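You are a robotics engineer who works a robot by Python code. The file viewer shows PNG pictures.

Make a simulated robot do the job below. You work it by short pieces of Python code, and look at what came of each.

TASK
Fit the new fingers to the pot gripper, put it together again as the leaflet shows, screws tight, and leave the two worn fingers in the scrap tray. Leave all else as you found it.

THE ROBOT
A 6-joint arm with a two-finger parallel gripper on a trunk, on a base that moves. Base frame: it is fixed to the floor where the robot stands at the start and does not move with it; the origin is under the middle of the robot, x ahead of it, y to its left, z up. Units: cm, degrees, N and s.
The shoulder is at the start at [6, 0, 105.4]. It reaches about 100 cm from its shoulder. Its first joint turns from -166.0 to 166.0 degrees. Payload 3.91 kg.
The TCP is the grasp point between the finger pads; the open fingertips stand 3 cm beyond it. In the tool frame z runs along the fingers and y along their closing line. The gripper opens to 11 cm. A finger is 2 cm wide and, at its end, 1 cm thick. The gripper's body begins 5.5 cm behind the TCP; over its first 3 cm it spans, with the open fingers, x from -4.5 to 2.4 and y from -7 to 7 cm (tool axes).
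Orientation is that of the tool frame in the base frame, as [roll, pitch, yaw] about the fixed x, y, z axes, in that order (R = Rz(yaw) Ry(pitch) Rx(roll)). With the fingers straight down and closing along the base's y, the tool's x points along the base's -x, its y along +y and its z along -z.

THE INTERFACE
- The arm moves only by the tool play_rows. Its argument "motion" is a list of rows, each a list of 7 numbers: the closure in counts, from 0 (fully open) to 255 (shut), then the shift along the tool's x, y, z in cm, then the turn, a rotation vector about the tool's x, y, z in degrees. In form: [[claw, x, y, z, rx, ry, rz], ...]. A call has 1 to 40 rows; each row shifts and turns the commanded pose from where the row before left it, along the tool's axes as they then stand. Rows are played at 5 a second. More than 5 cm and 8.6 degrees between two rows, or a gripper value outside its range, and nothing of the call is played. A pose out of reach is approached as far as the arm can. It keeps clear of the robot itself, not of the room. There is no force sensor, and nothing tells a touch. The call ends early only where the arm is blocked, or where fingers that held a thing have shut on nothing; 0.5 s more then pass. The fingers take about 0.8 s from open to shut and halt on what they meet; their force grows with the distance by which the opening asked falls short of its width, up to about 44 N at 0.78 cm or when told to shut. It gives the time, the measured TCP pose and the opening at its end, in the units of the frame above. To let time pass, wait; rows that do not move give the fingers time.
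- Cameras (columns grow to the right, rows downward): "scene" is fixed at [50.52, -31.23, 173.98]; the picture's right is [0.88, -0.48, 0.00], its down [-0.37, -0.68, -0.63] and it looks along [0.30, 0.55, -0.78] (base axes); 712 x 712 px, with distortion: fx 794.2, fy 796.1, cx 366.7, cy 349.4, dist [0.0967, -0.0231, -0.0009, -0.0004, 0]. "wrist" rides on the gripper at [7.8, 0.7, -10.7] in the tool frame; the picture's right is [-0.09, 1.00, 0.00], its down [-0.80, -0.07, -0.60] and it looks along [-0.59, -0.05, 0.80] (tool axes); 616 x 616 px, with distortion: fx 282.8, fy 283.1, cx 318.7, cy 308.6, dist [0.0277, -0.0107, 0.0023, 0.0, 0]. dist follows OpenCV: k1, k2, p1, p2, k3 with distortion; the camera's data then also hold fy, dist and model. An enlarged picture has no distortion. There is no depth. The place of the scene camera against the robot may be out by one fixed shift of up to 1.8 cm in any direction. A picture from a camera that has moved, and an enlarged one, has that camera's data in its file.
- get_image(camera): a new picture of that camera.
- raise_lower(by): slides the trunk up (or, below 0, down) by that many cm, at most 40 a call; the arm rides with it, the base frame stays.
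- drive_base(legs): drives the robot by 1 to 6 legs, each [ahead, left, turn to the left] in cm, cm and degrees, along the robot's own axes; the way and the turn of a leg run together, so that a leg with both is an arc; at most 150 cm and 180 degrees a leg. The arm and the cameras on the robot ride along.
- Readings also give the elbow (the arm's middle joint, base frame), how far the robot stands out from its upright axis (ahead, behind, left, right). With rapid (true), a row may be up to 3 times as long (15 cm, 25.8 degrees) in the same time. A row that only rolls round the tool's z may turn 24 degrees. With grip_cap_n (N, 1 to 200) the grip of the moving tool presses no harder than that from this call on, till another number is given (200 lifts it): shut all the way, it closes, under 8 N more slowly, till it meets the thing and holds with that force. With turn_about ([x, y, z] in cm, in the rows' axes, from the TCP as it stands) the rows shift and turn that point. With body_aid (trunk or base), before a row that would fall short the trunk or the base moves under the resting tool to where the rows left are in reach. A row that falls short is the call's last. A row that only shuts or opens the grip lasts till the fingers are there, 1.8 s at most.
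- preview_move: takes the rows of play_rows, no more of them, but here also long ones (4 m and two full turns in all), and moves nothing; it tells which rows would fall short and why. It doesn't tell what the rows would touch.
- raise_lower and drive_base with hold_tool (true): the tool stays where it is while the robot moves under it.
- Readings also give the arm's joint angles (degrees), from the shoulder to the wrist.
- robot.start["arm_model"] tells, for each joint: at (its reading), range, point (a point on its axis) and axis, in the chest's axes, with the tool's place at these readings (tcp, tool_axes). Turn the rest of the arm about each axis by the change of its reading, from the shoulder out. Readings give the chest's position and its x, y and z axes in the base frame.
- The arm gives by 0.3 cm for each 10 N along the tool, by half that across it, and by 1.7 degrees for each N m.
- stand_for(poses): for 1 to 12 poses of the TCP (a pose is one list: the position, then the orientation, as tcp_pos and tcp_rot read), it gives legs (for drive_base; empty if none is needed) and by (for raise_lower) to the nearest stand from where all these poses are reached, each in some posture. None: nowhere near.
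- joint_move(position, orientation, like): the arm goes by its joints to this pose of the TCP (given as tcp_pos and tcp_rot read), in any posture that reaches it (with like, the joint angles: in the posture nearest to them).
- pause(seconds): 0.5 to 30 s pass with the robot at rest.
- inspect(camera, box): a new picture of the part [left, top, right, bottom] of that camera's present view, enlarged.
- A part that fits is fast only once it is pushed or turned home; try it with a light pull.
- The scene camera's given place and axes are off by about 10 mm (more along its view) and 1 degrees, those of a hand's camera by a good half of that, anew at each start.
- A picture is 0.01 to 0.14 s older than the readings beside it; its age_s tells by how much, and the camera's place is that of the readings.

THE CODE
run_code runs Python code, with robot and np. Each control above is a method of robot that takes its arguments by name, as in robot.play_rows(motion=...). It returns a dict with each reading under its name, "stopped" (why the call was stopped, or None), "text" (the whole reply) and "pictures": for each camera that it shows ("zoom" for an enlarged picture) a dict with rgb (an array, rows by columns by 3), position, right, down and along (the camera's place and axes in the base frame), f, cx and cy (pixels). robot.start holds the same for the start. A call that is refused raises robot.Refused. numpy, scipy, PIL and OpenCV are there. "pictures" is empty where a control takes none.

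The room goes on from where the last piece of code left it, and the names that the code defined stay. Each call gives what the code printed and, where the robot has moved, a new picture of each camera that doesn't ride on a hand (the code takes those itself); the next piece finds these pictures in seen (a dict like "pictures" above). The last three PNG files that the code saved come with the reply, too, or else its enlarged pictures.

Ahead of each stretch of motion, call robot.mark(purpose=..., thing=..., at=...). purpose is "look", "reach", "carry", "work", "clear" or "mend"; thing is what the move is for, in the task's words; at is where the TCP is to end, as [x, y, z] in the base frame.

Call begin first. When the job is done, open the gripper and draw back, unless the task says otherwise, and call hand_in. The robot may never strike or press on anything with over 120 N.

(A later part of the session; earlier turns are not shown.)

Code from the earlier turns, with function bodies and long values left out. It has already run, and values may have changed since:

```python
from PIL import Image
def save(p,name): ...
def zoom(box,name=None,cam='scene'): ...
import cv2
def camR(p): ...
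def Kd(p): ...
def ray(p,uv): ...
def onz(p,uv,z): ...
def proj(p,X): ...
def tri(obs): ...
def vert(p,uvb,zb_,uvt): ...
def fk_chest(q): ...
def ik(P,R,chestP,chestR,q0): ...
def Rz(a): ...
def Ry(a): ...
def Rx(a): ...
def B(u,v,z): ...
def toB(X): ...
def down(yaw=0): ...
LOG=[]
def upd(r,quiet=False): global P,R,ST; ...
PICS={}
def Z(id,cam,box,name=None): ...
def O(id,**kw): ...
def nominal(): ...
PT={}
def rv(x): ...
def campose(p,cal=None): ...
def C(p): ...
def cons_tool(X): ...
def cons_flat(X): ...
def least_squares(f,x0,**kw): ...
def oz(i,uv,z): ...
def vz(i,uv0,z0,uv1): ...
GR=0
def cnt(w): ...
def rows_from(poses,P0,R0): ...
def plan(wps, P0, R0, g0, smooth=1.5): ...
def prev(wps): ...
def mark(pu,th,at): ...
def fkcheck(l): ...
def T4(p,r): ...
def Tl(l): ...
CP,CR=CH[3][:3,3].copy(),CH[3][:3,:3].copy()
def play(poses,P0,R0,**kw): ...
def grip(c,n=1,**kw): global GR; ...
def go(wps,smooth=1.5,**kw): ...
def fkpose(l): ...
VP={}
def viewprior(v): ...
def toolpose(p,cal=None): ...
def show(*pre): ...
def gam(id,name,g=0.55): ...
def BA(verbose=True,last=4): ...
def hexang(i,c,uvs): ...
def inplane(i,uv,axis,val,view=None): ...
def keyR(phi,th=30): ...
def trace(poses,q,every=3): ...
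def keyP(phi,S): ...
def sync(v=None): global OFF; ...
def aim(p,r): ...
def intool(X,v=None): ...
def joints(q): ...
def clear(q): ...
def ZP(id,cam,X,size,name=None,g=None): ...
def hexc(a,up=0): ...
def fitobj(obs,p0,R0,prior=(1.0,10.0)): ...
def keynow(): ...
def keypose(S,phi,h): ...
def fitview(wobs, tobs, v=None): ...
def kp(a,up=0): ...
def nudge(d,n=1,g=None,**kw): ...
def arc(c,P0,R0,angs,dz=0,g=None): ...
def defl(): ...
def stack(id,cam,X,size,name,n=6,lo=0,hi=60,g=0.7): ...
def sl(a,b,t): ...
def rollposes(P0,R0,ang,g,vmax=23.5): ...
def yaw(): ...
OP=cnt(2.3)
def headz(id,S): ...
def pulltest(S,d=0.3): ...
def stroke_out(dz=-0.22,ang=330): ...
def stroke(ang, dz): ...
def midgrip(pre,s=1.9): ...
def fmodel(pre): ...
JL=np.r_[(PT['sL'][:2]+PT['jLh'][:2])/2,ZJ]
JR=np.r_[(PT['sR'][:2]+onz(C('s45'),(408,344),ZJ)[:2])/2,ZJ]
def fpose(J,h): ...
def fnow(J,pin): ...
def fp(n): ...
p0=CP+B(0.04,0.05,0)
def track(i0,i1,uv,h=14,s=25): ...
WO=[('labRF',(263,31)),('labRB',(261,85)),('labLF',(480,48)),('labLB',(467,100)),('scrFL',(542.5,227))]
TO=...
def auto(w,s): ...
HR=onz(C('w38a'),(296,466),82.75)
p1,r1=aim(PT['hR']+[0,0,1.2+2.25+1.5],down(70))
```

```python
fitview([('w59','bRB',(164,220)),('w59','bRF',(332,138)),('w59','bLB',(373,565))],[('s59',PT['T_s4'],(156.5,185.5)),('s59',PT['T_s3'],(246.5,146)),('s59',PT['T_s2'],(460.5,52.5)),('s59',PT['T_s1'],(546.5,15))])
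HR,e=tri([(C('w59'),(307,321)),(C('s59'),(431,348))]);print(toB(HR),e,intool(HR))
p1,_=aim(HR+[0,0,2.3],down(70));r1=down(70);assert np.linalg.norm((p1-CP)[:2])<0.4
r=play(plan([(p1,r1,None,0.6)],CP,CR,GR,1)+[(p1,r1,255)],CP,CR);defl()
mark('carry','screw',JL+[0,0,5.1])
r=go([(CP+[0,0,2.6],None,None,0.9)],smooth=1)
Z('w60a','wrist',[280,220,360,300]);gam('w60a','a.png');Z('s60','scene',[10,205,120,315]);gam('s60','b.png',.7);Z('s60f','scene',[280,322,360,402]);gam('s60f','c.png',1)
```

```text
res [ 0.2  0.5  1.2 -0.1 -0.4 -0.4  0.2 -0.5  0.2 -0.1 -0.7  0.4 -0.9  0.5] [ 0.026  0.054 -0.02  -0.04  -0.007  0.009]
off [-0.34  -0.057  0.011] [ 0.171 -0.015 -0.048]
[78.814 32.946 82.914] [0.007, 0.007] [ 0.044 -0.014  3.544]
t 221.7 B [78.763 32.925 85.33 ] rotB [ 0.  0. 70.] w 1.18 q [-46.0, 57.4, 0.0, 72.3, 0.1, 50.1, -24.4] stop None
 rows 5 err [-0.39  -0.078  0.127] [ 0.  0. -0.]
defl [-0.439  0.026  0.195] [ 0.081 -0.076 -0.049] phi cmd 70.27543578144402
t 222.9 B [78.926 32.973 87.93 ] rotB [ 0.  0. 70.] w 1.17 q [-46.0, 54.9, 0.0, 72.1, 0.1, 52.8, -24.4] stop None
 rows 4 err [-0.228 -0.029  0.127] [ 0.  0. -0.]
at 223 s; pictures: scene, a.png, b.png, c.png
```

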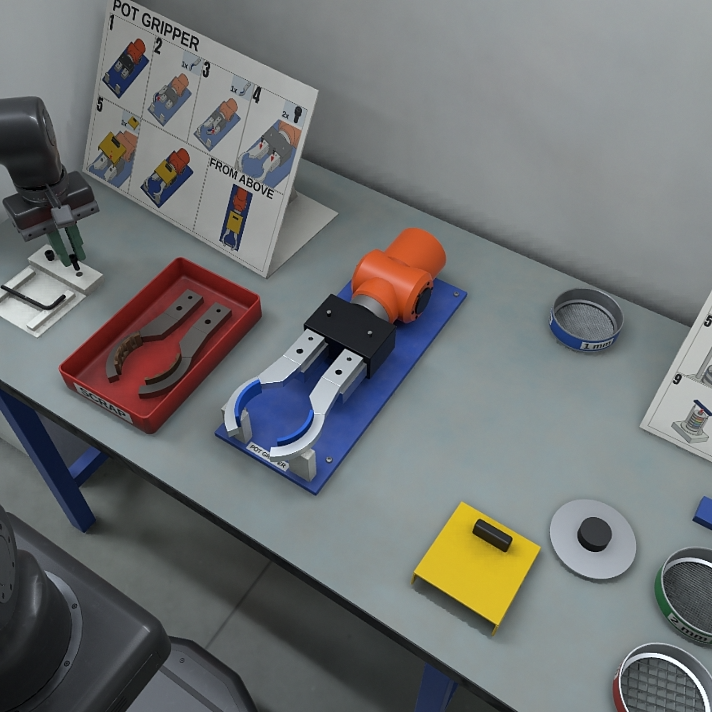

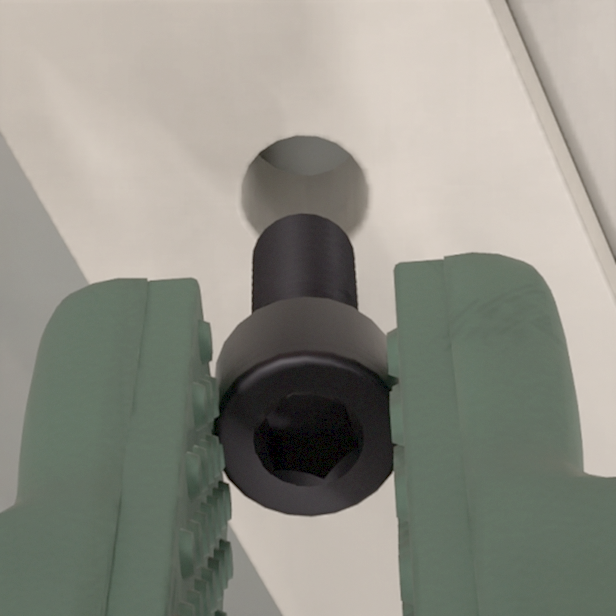

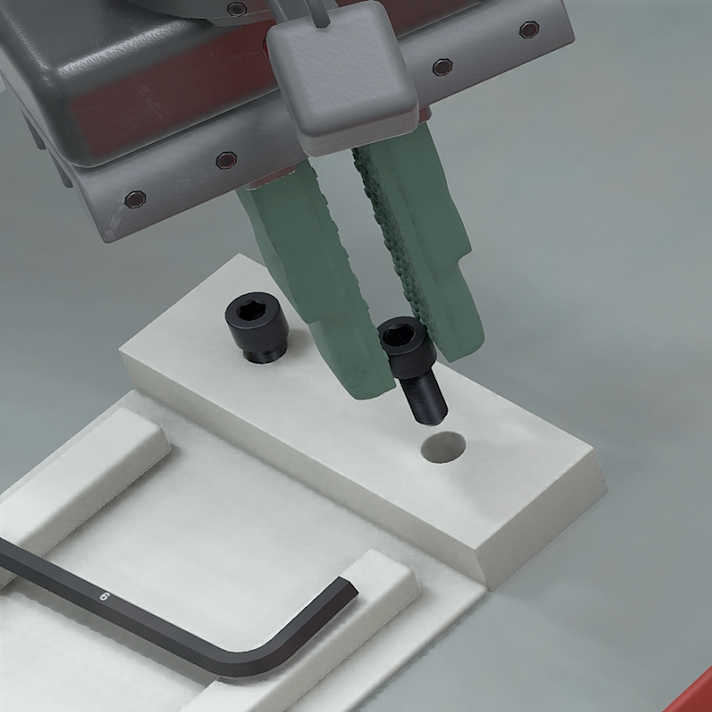

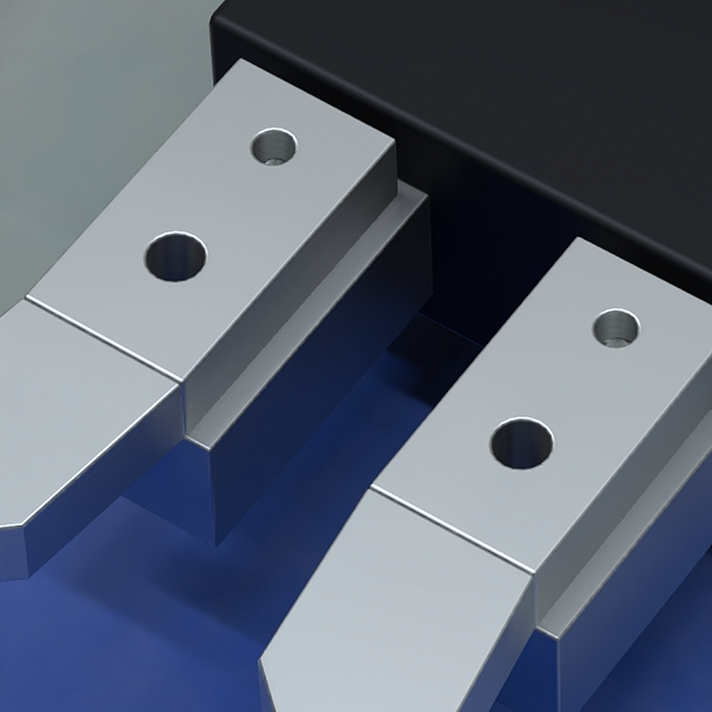

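```python
fitview([('w60a','hR',(305,196))],[('s60',PT['T_s4'],(135.5,200)),('s60',PT['T_s3'],(226.5,160.5)),('s60',PT['T_s2'],(442.5,67)),('s60',PT['T_s1'],(529,29.5))])
hd,e=tri([(C('w60a'),(308,439)),(C('s60'),(401,334))]);SH=intool(hd);print(SH,e)
tp,e=tri([(C('w60a'),(303,263)),(C('s60'),(432,412))]);STP=intool(tp);print(STP,e)
for n,uv in dict(nLh=(175.5,256),nLp=(274,147),nLeO=(241,58),nLeI=(395,139),nLsO=(27,296),nLsI=(181,381),nRh=(521.5,443.5),nRp=(617,328),nReI=(577,237),nRsI=(371,486),nRsO=(534,573)).items(): PT[n]=onz(C('s60f'),uv,88.35)
print(toB(PT['nLh']-JL),toB(PT['nRh']-JR))
STP=SH+(STP-SH)/np.linalg.norm(STP-SH)*2.8;print(STP)
OFF=(B(-0.22,0.03,0.12),np.eye(3))
r1=down(168);p1,_=aim(PT['nLh']+[0,0,0.5]-r1@STP,r1)
r=go([(B(79.5,20,96),sl(CR,r1,.3),None,4.5),(p1+B(0,2,2.6),sl(CR,r1,.95),None,4.5),(p1,r1,None,1.2)],smooth=2);defl()
Z('w61','wrist',[200,140,440,380]);gam('w61','a.png',.9);Z('w61a','wrist',[280,220,360,300]);gam('w61a','b.png',.7);ZP('s61','scene',PT['nLh']+[0,0,4],90,'c.png',.8)
```

```text
res [ 0.6  0.2 -0.1 -0.4 -0.  -0.1 -0.6  0.2 -0.3  0.4] [-0.025 -0.023 -0.048 -0.036 -0.02  -0.015]
off [-0.313 -0.001  0.12 ] [ 0.087  0.022 -0.029]
[-0.033 -0.013  2.434] [0.025, 0.025]
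[-0.089 -0.052  5.165] [0.015, 0.015]
[0.035 0.048 1.4  ] [-0.008  0.02   1.4  ]
[-0.09  -0.053  5.233]
t 227.4 B [81.719 -7.759 94.07 ] rotB [ -0.1   0.1 167.8] w 1.17 q [-3.9, 39.6, 0.0, 90.5, 0.1, 49.7, -164.5] stop None
 rows 17 err [-0.221  0.02   0.107] [ 0.077 -0.119 -0.2  ]
defl [-0.125  0.133  0.274] [ 0.056 -0.168 -0.049] phi cmd 168.27543578144403
at 227 s; pictures: scene, a.png, b.png, c.png
```

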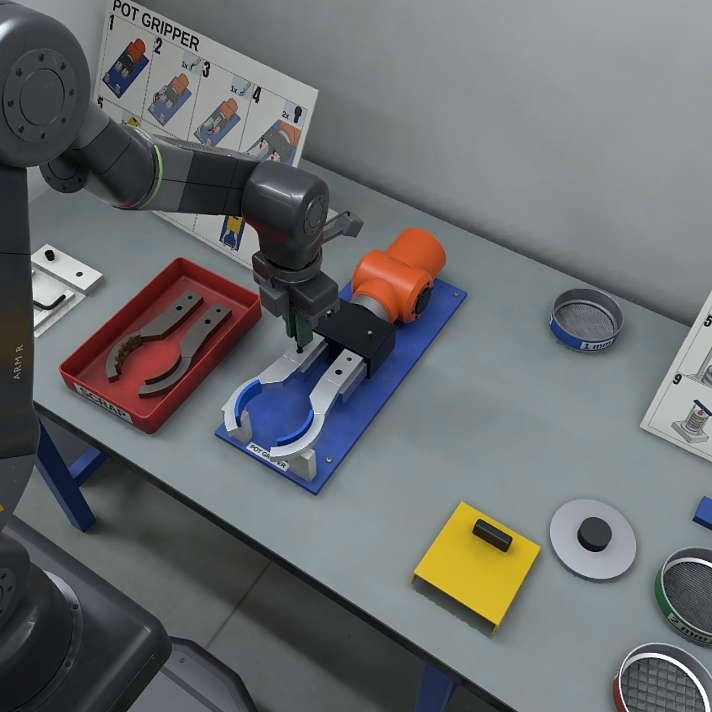

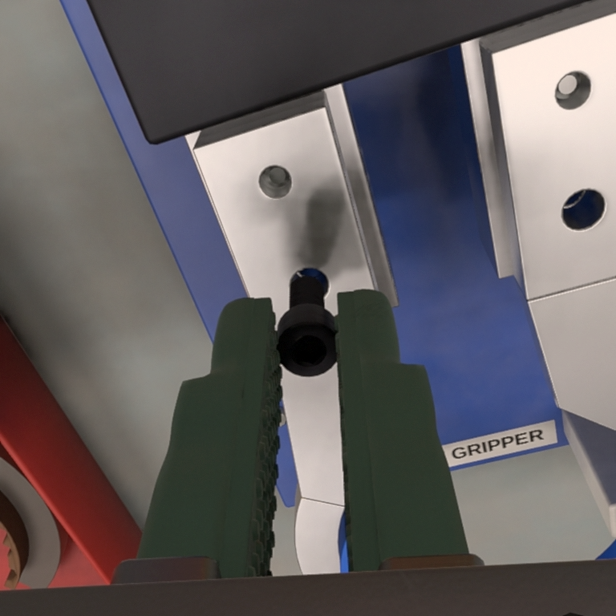

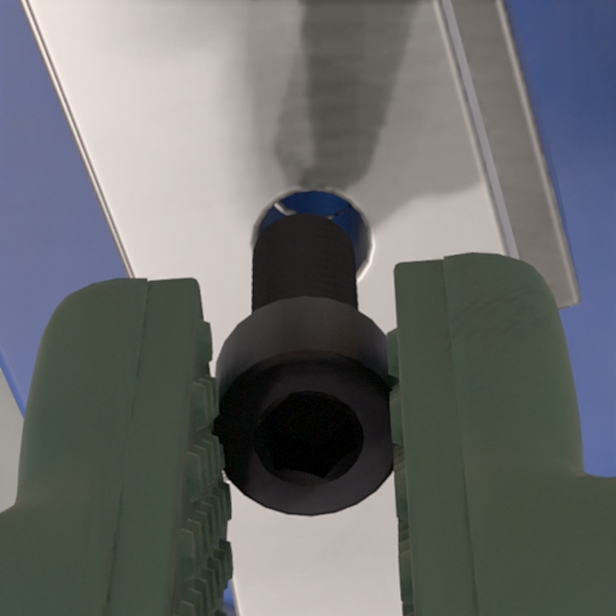

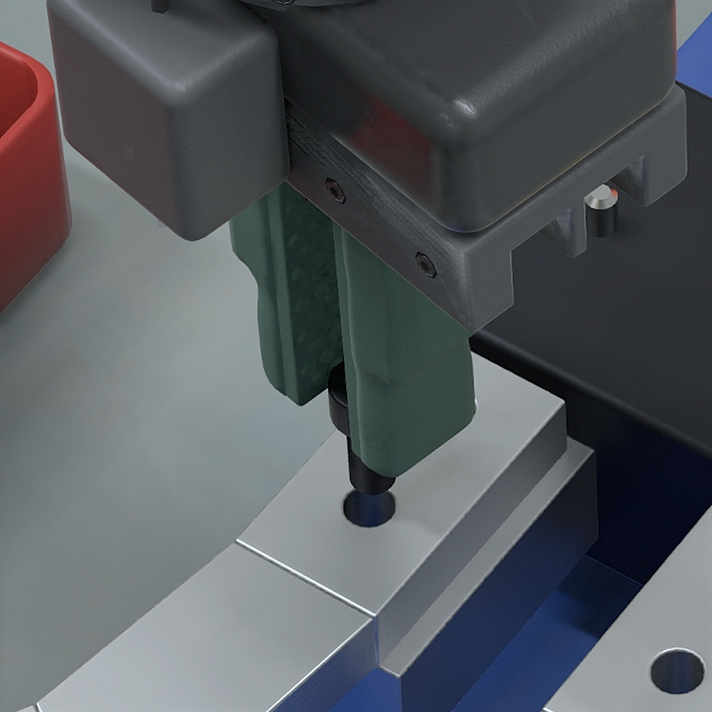

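```python
BK=np.array([-1,1,1])
fitview([('w61a','nLh',(313,243)),('w61','nLp',(275,182)),('w61','nLeO',(194,150)),('w61','nLeI',(326,107)),('w61','nRh',(583.5,209.5)),('w61','nRp',(573.5,90.5)),('w61','nReI',(492,53)),('w61','nRsI',(527,300))],[('s61',PT['T_s4']*BK,(426,265.5)),('s61',PT['T_s3']*BK,(335,190.5))])
Pt,Rt=toolpose(len(LOG));print(toB(Pt+Rt@STP-PT['nLh']))
tp,e=tri([(C('w61a'),(303,263)),(C('s61'),(373,478))]);print(toB(tp-PT['nLh']),e,intool(tp))
```

```text
res [-1.5 -0.3  0.6 -0.1 -0.7 -0.7 -0.6 -0.4  0.3  0.4  0.5 -1.   0.6  1.6
  1.7  0.2  0.1 -0.7  0.3  0. ] [ 0.023  0.003 -0.031 -0.003  0.053  0.034]
off [-0.102  0.06   0.15 ] [ 0.053 -0.173 -0.161]
[0.134 0.035 0.53 ]
[0.139 0.001 0.603] [0.02, 0.02] [-0.078 -0.021  5.159]
at 227 s; pictures: none, as the robot has not moved
```

```python
WO=[('w61','nLp',(275,182)),('w61','nLeO',(194,150)),('w61','nLeI',(326,107)),('w61','nRp',(573.5,90.5)),('w61','nReI',(492,53)),('w61','nRsI',(527,300))]
TO=[('s61',PT['T_s4']*BK,(426,265.5)),('s61',PT['T_s3']*BK,(335,190.5))]
def track2(i0,i1,uv,guess,h=11,s=12):
    a=cv2.cvtColor(PICS[i0]['rgb'],cv2.COLOR_RGB2GRAY).astype(np.float32);b=cv2.cvtColor(PICS[i1]['rgb'],cv2.COLOR_RGB2GRAY).astype(np.float32)
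    t=cv2.getRectSubPix(a,(2*h+1,2*h+1),tuple(map(float,uv)));w=cv2.getRectSubPix(b,(2*(h+s)+1,2*(h+s)+1),tuple(map(float,guess)))
    m=cv2.matchTemplate(w,t,cv2.TM_CCOEFF_NORMED);y,x=np.unravel_index(m[1:-1,1:-1].argmax(),m[1:-1,1:-1].shape);x+=1;y+=1
    dx=(m[y,x-1]-m[y,x+1])/(2*(m[y,x-1]-2*m[y,x]+m[y,x+1]));dy=(m[y-1,x]-m[y+1,x])/(2*(m[y-1,x]-2*m[y,x]+m[y+1,x]))
    return np.array(guess)+[x+dx-s,y+dy-s],m[y,x]
def auto2(k,H,sbox=None):
    w,s=f'w{k}',f's{k}'
    Z(w,'wrist',[200,140,440,380]);Z(w+'a','wrist',[280,220,360,300]);gam(w+'a','b.png',.6);ZP(s,'scene',PT[H]+[0,0,4],90,'c.png',.8)
    VP.pop(len(LOG),None);Pt,Rt=toolpose(len(LOG));wo=[];to=[]
    for i,n,uv in WO:
        g=proj(C(w),PT[n])[0]
        if g.min()<15 or g.max()>600: continue
        u,q=track2(i,w,uv,g,h=22 if n[-1] in 'ph' else 11)
        if q>0.75: wo.append((w,n,u))
    for i,X,uv in TO:
        u,q=track2(i,s,uv,proj(C(s),Pt+Rt@X)[0],h=18)
        if q>0.7: to.append((s,X,u))
    print(len(wo),len(to));fitview(wo,to);Pt,Rt=toolpose(len(LOG));d=Pt+Rt@STP-PT[H];print('tip-hole',toB(d));return d
STP[2]=5.2
r=nudge(B(-0.15,-0.035,-0.42),2);d=auto2(62,'nLh')
```

```text
t 228.3 B [81.723 -7.773 93.75 ] rotB [ -0.1   0.  167.8] w 1.17 q [-3.8, 40.0, 0.0, 90.9, 0.1, 49.0, -164.5] stop None
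 rows 2 err [-0.067  0.041  0.207] [ 0.098 -0.021 -0.2  ]
6 2
res [ 0.5  0.  -1.4 -0.6 -0.9 -0.5  0.4 -1.3  0.4  1.4  1.5  0.1  0.5 -0.6
  0.5  0. ] [-0.008  0.023 -0.057 -0.021  0.073  0.002]
off [-0.082  0.055  0.1  ] [ 0.05  -0.124 -0.18 ]
tip-hole [-0.    -0.005  0.093]
at 228 s; pictures: scene, b.png, c.png
```

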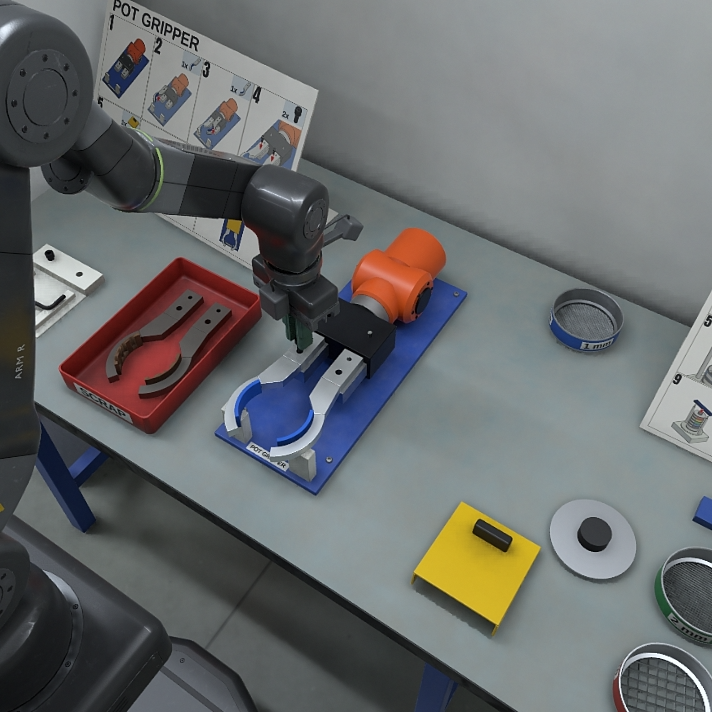

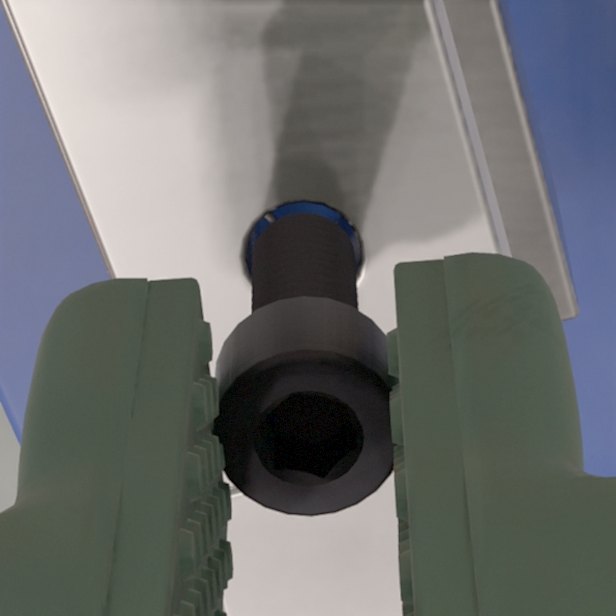

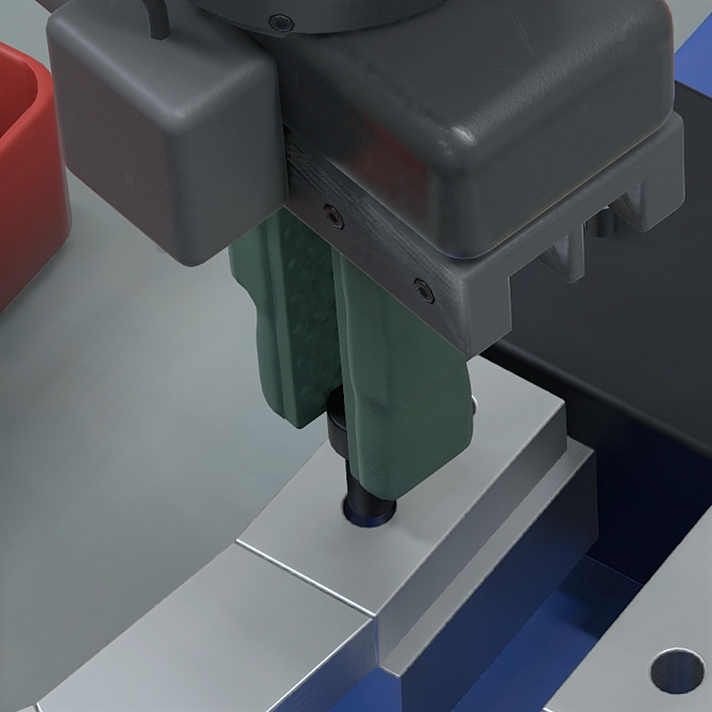

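```python
r=go([(CP+[0,0,-0.4],None,None,0.2),(CP+B(-0.05,-0.01,-1.68),None,None,0.35)],smooth=1);defl();d=auto2(63,'nLh')
```

```text
t 229.9 B [81.564 -7.835 92.28 ] rotB [ -0.2   0.2 167.8] w 1.04 q [-3.8, 41.4, 0.0, 91.5, 0.2, 46.8, -164.7] stop None
 rows 7 err [-0.176 -0.011  0.417] [ 0.154 -0.237 -0.2  ]
defl [-0.247  0.083  0.459] [ 0.114 -0.302 -0.008] phi cmd 168.27543578144403
5 2
res [ 1.2  0.3 -2.3 -0.6 -0.9 -1.   0.6  1.   1.5 -0.4  0.3 -1.   0.5  0.4] [-0.023  0.081  0.03  -0.002  0.057  0.011]
off [-0.144  0.095  0.445] [ 0.163 -0.324 -0.115]
tip-hole [-0.094  0.035 -1.242]
at 230 s; pictures: scene, b.png, c.png
```

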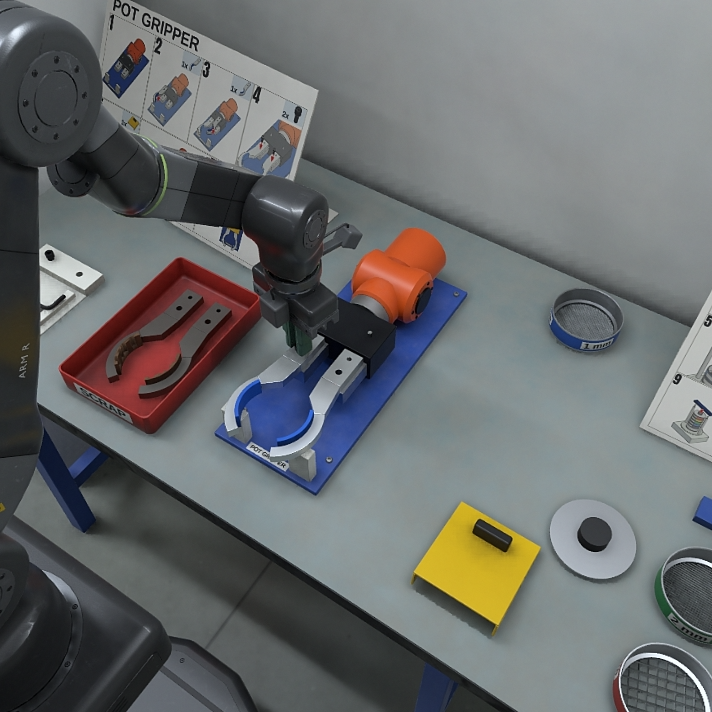

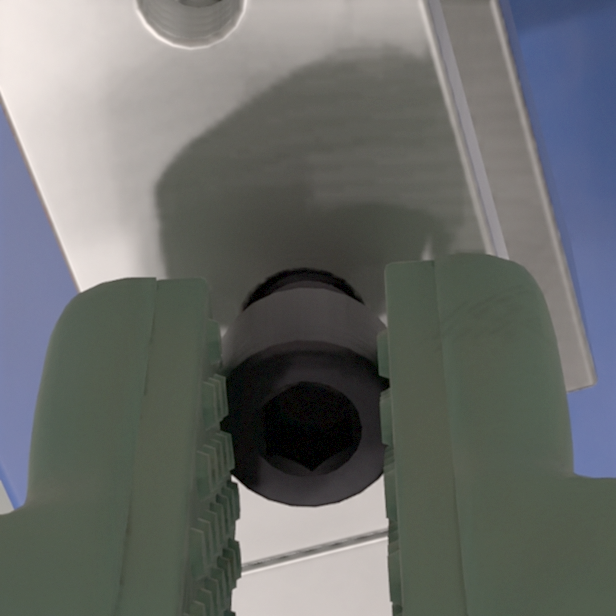

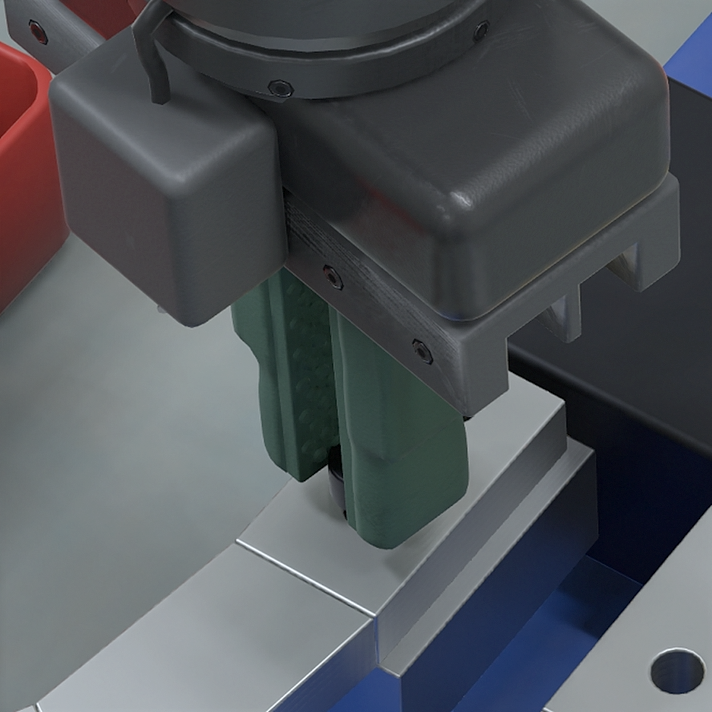

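```python
mark('work','left screw',JL+[0,0,4.6])
r=play(rollposes(CP,CR,-330,255),CP,CR);defl()
Z('w64a','wrist',[280,220,360,300]);gam('w64a','b.png',.6);ZP('s64','scene',PT['sL'],40,'c.png',0.7)
print(proj(C('s64'),[PT['sL'],PT['sL']+[0,0,1]]))
```

```text
t 233.6 B [81.635 -7.703 92.25 ] rotB [   0.2    0.2 -161.5] w 1.04 q [-3.9, 41.5, 0.0, 91.6, -0.2, 46.6, 165.2] stop None
 rows 16 err [-0.105  0.121  0.387] [-0.127 -0.253  0.5  ]
defl [-0.216  0.051  0.332] [-0.176 -0.31   0.453] phi cmd 198.27543578144406
[[364.765 363.683]
 [358.76  291.699]]
at 234 s; pictures: scene, b.png, c.png
```

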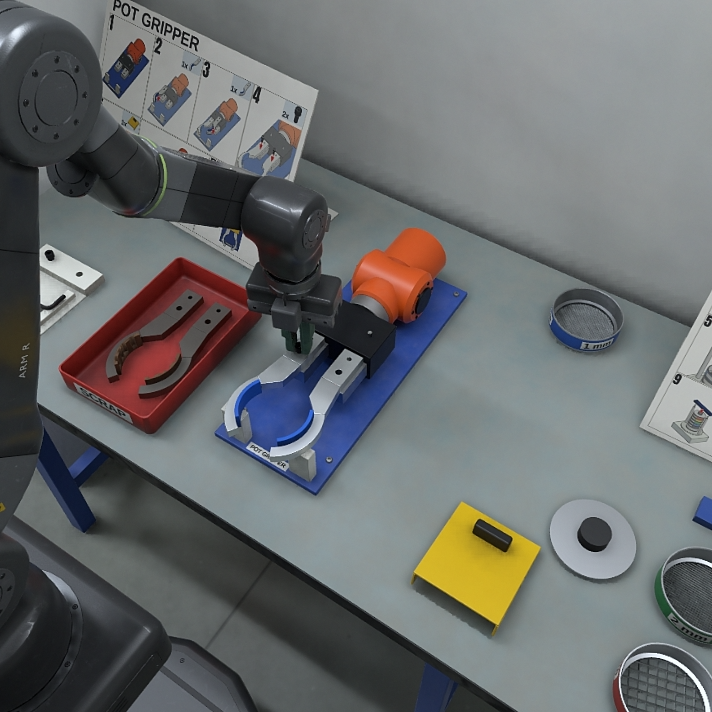

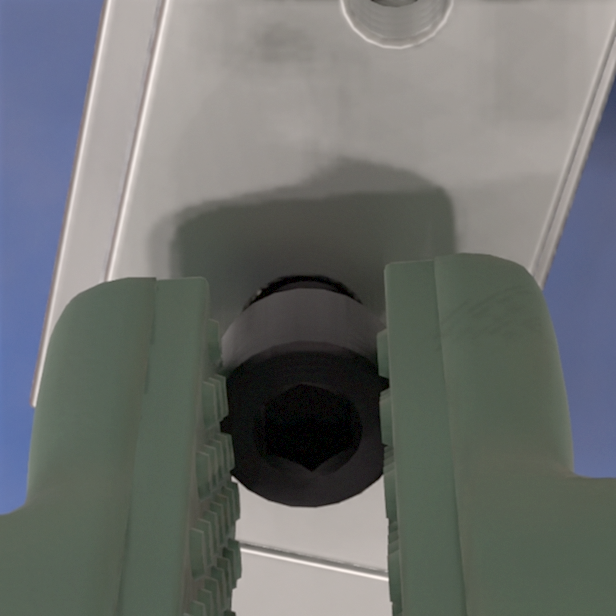

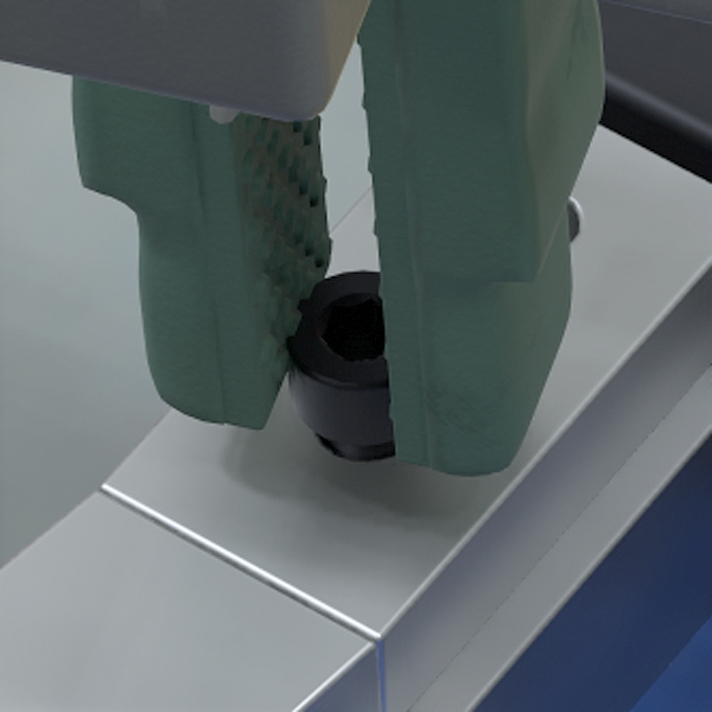

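```python
ims=[]
for k,dz in enumerate([0,-0.11,-0.11,-0.11]):
    r=stroke(-330,dz);defl()
    ZP(f's65_{k}','scene',PT['sL'],40);ims.append(PICS[f's65_{k}']['rgb'][200:560,220:520])
    if r['stopped']: break
Image.fromarray((255*(np.hstack(ims)/255)**.55).astype(np.uint8)).save('a.png')
Z('w65a','wrist',[280,220,360,300]);gam('w65a','b.png',.5)
```

```text
t 242.0 B [81.583 -7.8   91.87 ] rotB [   0.1    0.  -162.1] w 1.17 q [-3.9, 41.8, 0.0, 91.6, -0.1, 46.5, 165.8] stop None
 rows 34 err [-0.157  0.024  0.007] [-0.095 -0.031 -0.1  ]
defl [-0.383  0.116  0.05 ] [-0.106 -0.072 -0.216] phi cmd 198.2754357814441
t 250.4 B [81.519 -7.708 91.8  ] rotB [  -0.1    0.2 -162.1] w 1.14 q [-3.8, 41.9, 0.0, 91.7, 0.2, 46.2, 165.4] stop None
 rows 34 err [-0.221  0.116  0.047] [ 0.157 -0.159 -0.1  ]
defl [-0.398  0.139  0.002] [ 0.105 -0.146 -0.11 ] phi cmd 198.27543578144412
t 258.9 B [81.591 -7.702 91.6  ] rotB [  -0.1   -0.1 -162.2] w 1.22 q [-3.9, 42.0, 0.0, 91.8, -0.1, 46.1, 165.8] stop None
 rows 34 err [-0.149  0.122 -0.043] [ 0.064  0.126 -0.2  ]
defl [-0.456  0.079  0.019] [-0.089 -0.067 -0.215] phi cmd 198.2754357814441
t 267.1 B [81.455 -7.742 91.42 ] rotB [   0.1   -0.2 -162.3] w 1.11 q [-3.9, 42.2, 0.0, 91.7, -0.1, 46.1, 165.9] stop None
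 rows 34 err [-0.285  0.082 -0.113] [-0.156  0.16  -0.3  ]
defl [-0.45   0.105  0.018] [-0.105  0.017 -0.307] phi cmd 198.27543578144414
at 267 s; pictures: scene, a.png, b.png
```

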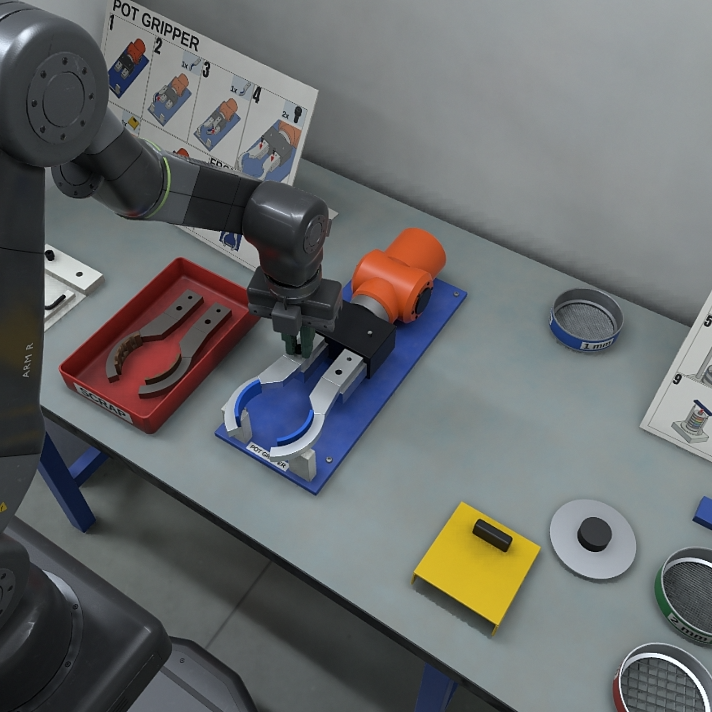

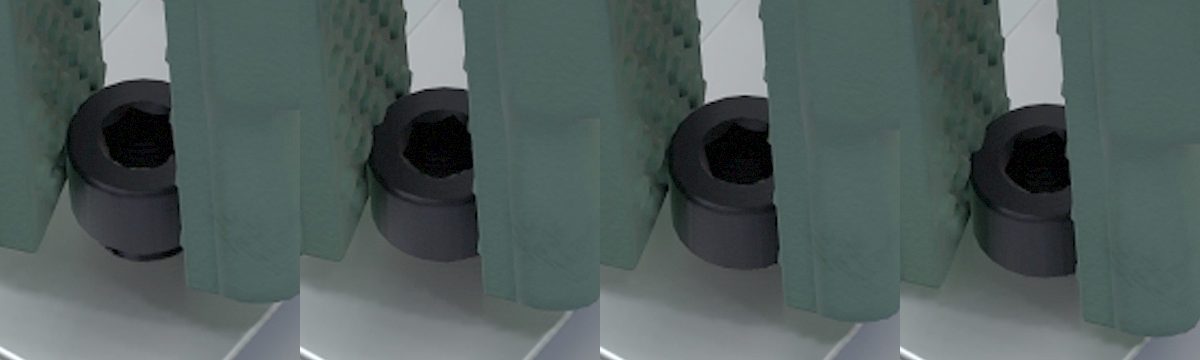

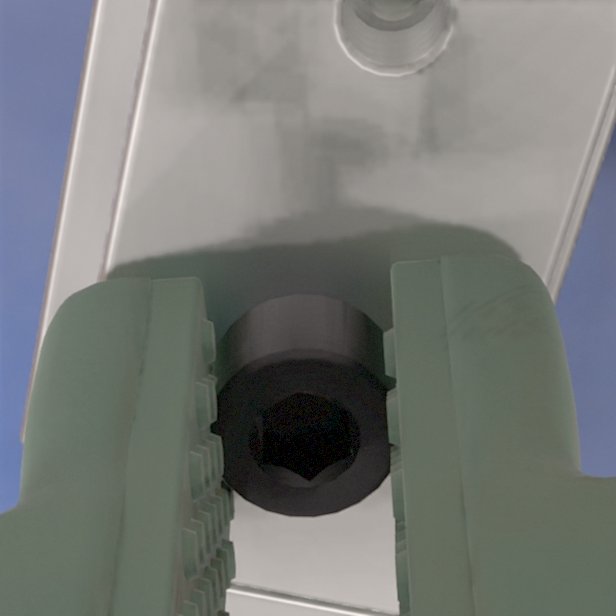

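```python
def hexshot(id):
    a=np.mean([Z(id,'wrist',[302,259,338,295])['rgb'].astype(float) for k in range(5)],0);PICS[id]['f32']=a
    hi=np.percentile(a[150:470,150:470],97)
    return (255*np.clip(a/hi,0,1)**.7).astype(np.uint8)
p=CP+[0,0,0.03];r1=CR@Rz(-6);back=rollposes(p,r1,184,OP);rb=back[-1][1]
r=play([(CP,CR,OP),(p,r1,OP)]+back+[(p,rb,255)]+rollposes(p,rb,-125,255),CP,CR);defl();ims=[hexshot('h0')]
r=play(rollposes(CP,CR,-40,255,8),CP,CR);defl();ims.append(hexshot('h1'))
Image.fromarray(np.hstack(ims)).save('a.png');ZP('s66','scene',PT['sL'],40,'b.png',0.55)
```

```text
t 272.5 B [81.611 -7.769 91.62 ] rotB [  0.3  -0.  -97.2] w 1.12 q [-3.9, 42.0, 0.0, 91.9, 0.0, 45.7, 100.7] stop None
 rows 19 err [-0.129  0.055  0.057] [-0.037 -0.298 -0.2  ]
defl [-0.392  0.158  0.048] [-0.024 -0.356 -0.184] phi cmd 263.2754357814441
t 274.0 B [81.532 -7.874 91.63 ] rotB [   0.     0.  -136.9] w 1.12 q [-3.8, 42.1, 0.0, 91.7, 0.0, 46.2, 140.3] stop None
 rows 6 err [-0.208 -0.05   0.067] [-0.  -0.   0.1]
defl [-0.471  0.048  0.064] [-0.04   0.02   0.116] phi cmd 223.27543578144414
at 274 s; pictures: scene, a.png, b.png
```

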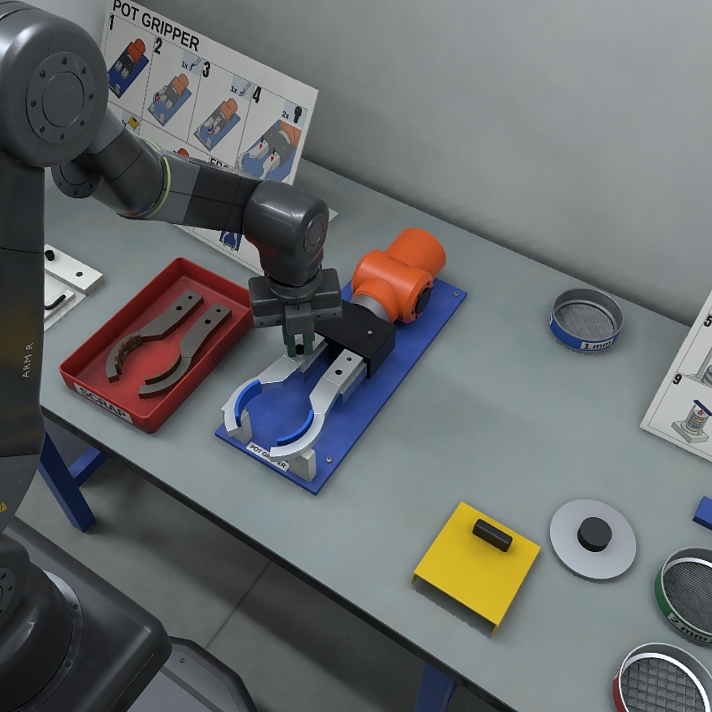

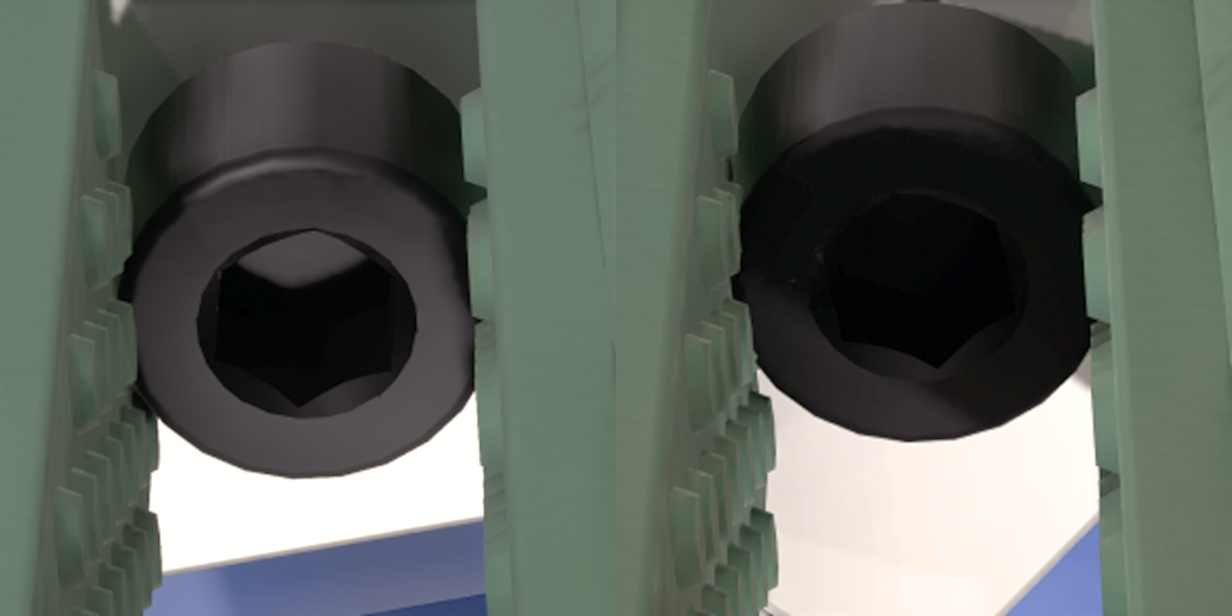

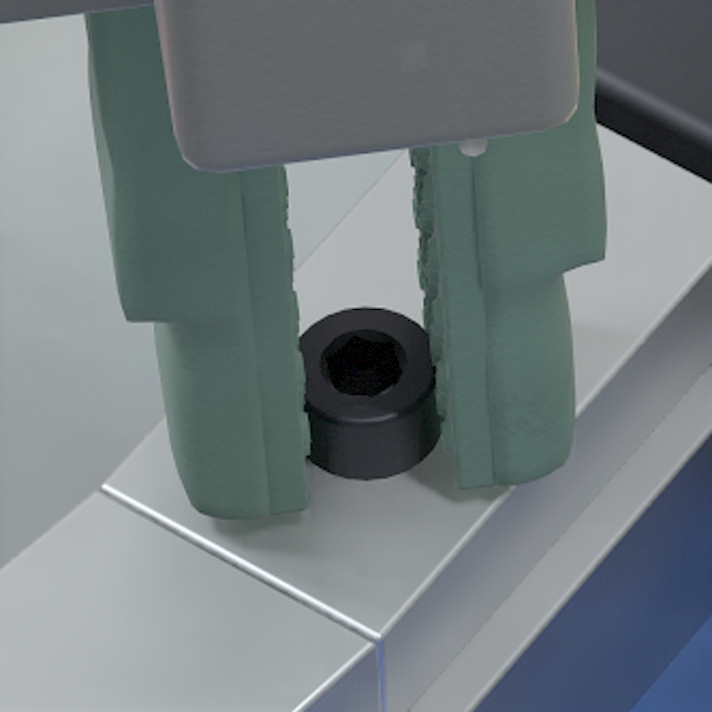

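```python
mark('clear','left screw',CP+[0,0,3])
grip(OP)
HL=onz(C('s60'),(252,309),HR[2]);print(toB(HL),toB(PT['hL']))
mark('reach','screw',HL+[0,0,2.3])
OFF=(B(-0.3,0.04,0.05),np.eye(3))
p1,r1=aim(HL+[0,0,2.3+1.3],down(-35))
r=go([(CP+[0,0,2],None,None,1.5),(B(80,14,94),sl(CR,r1,.45),OP,4.5),(p1+B(0,-1.5,3),r1,None,4.5),(p1,r1,None,1.5)]);defl()
Z('w67','wrist',[170,80,470,380]);gam('w67','a.png',.7);Z('s67','scene',[0,205,110,315]);gam('s67','b.png',.7);stack('s67L','scene',PT['sL'],40,'c.png',hi=90)
```

```text
t 274.8 B [81.452 -7.832 91.59 ] rotB [  -0.1   -0.  -137.1] w 2.35 q [-3.7, 42.1, 0.0, 91.6, 0.1, 46.3, 140.4] stop None
[78.887 39.032 82.914] [78.848 39.092 81.556]
t 279.4 B [79.021 38.93  86.37 ] rotB [ -0.    0.1 -35. ] w 2.35 q [-49.7, 60.2, 0.0, 63.0, 0.1, 56.7, 84.3] stop None
 rows 18 err [-0.166 -0.062 -0.094] [0.057 0.082 0.   ]
defl [-0.199  0.007  0.168] [ 0.003  0.007 -0.04 ] phi cmd 325.275435781444
at 279 s; pictures: scene, a.png, b.png, c.png
```

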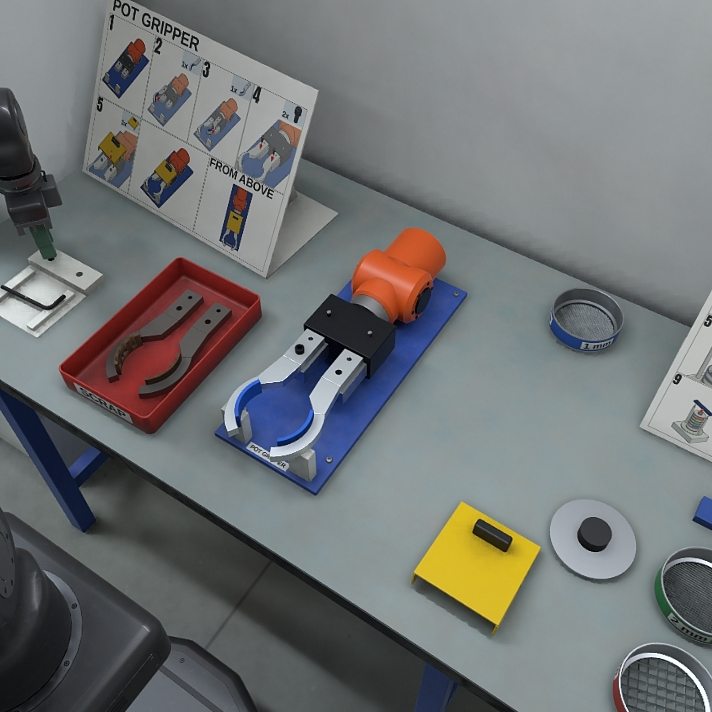

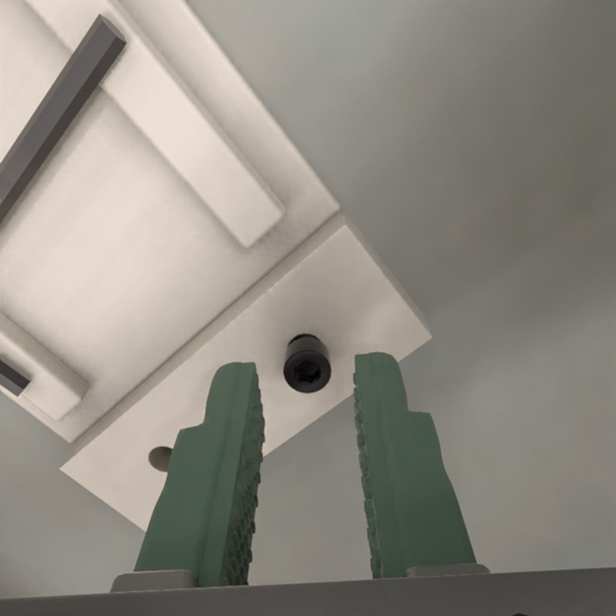

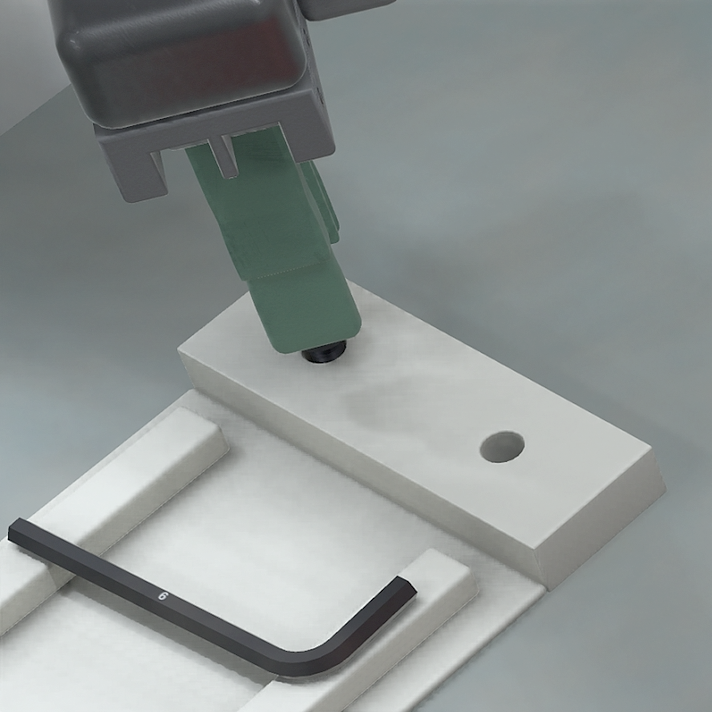

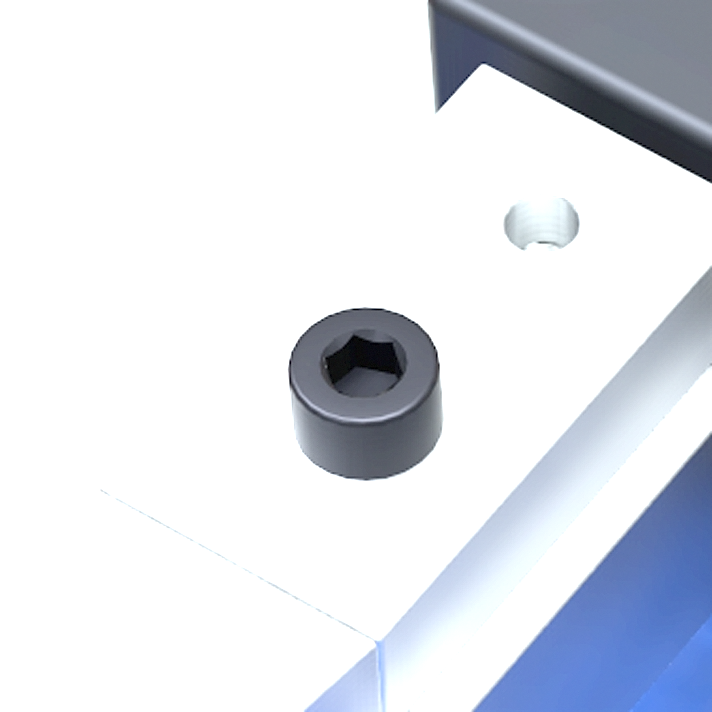

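```python
fitview([('w67','bLF',(346,224)),('w67','bLB',(432,337)),('w67','bRF',(59,469))],[])
HL,e=tri([(C('w67'),(307.5,372.5)),(C('s60'),(252,309))]);print(toB(HL),e,intool(HL))
p1,_=aim(HL+[0,0,2.25],down(-35));r1=down(-35);assert np.linalg.norm((p1-CP)[:2])<0.45
r=play(plan([(p1,r1,None,0.6)],CP,CR,GR,1)+[(p1,r1,255)],CP,CR);defl()
mark('carry','screw',JR+[0,0,5.1])
OFF=(B(-0.18,0.03,0.15),np.eye(3))
r1=down(45);p1,_=aim(PT['nRh']+[0,0,0.65+5.1],r1)
r=go([(CP+[0,0,2],None,None,0.9),(CP+[0,0,4],None,None,2.5),(B(79.5,17,96),sl(CR,r1,.4),None,4.5),(p1+B(0,2,2.8),sl(CR,r1,.95),None,4.5),(p1,r1,None,1.2)],smooth=1.5);defl()
Z('w68','wrist',[200,140,440,380]);gam('w68','a.png',.9);Z('w68a','wrist',[280,220,360,300]);gam('w68a','b.png',.6);ZP('s68','scene',PT['nRh']+[0,0,4],90,'c.png',.8)
```

```text
res [-1.2  0.   1.3  0.4 -0.  -0.6] [-0.086 -0.031  0.    -0.011  0.005  0.001]
off [-0.16  -0.014  0.053] [ 0.063  0.063 -0.023]
[78.903 39.089 82.851] [0.016, 0.016] [0.16  0.019 3.667]
t 281.2 B [78.84  39.016 85.14 ] rotB [ -0.1   0.1 -35. ] w 1.18 q [-49.9, 61.5, 0.0, 63.1, 0.2, 55.4, 84.4] stop None
 rows 5 err [-0.222 -0.088  0.092] [-0.025  0.139  0.   ]
defl [-0.286  0.023  0.118] [-0.022  0.132  0.001] phi cmd 325.275435781444
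t 286.1 B [ 81.547 -14.027  94.03 ] rotB [-0.1  0.1 44.8] w 1.18 q [3.5, 40.4, 0.0, 89.4, -0.1, 50.0, -48.7] stop None
 rows 20 err [-0.275  0.111  0.08 ] [-0.141  0.    -0.2  ]
defl [-0.318  0.095  0.076] [-0.111 -0.173 -0.121] phi cmd 45.27543578144404
at 286 s; pictures: scene, a.png, b.png, c.png
```

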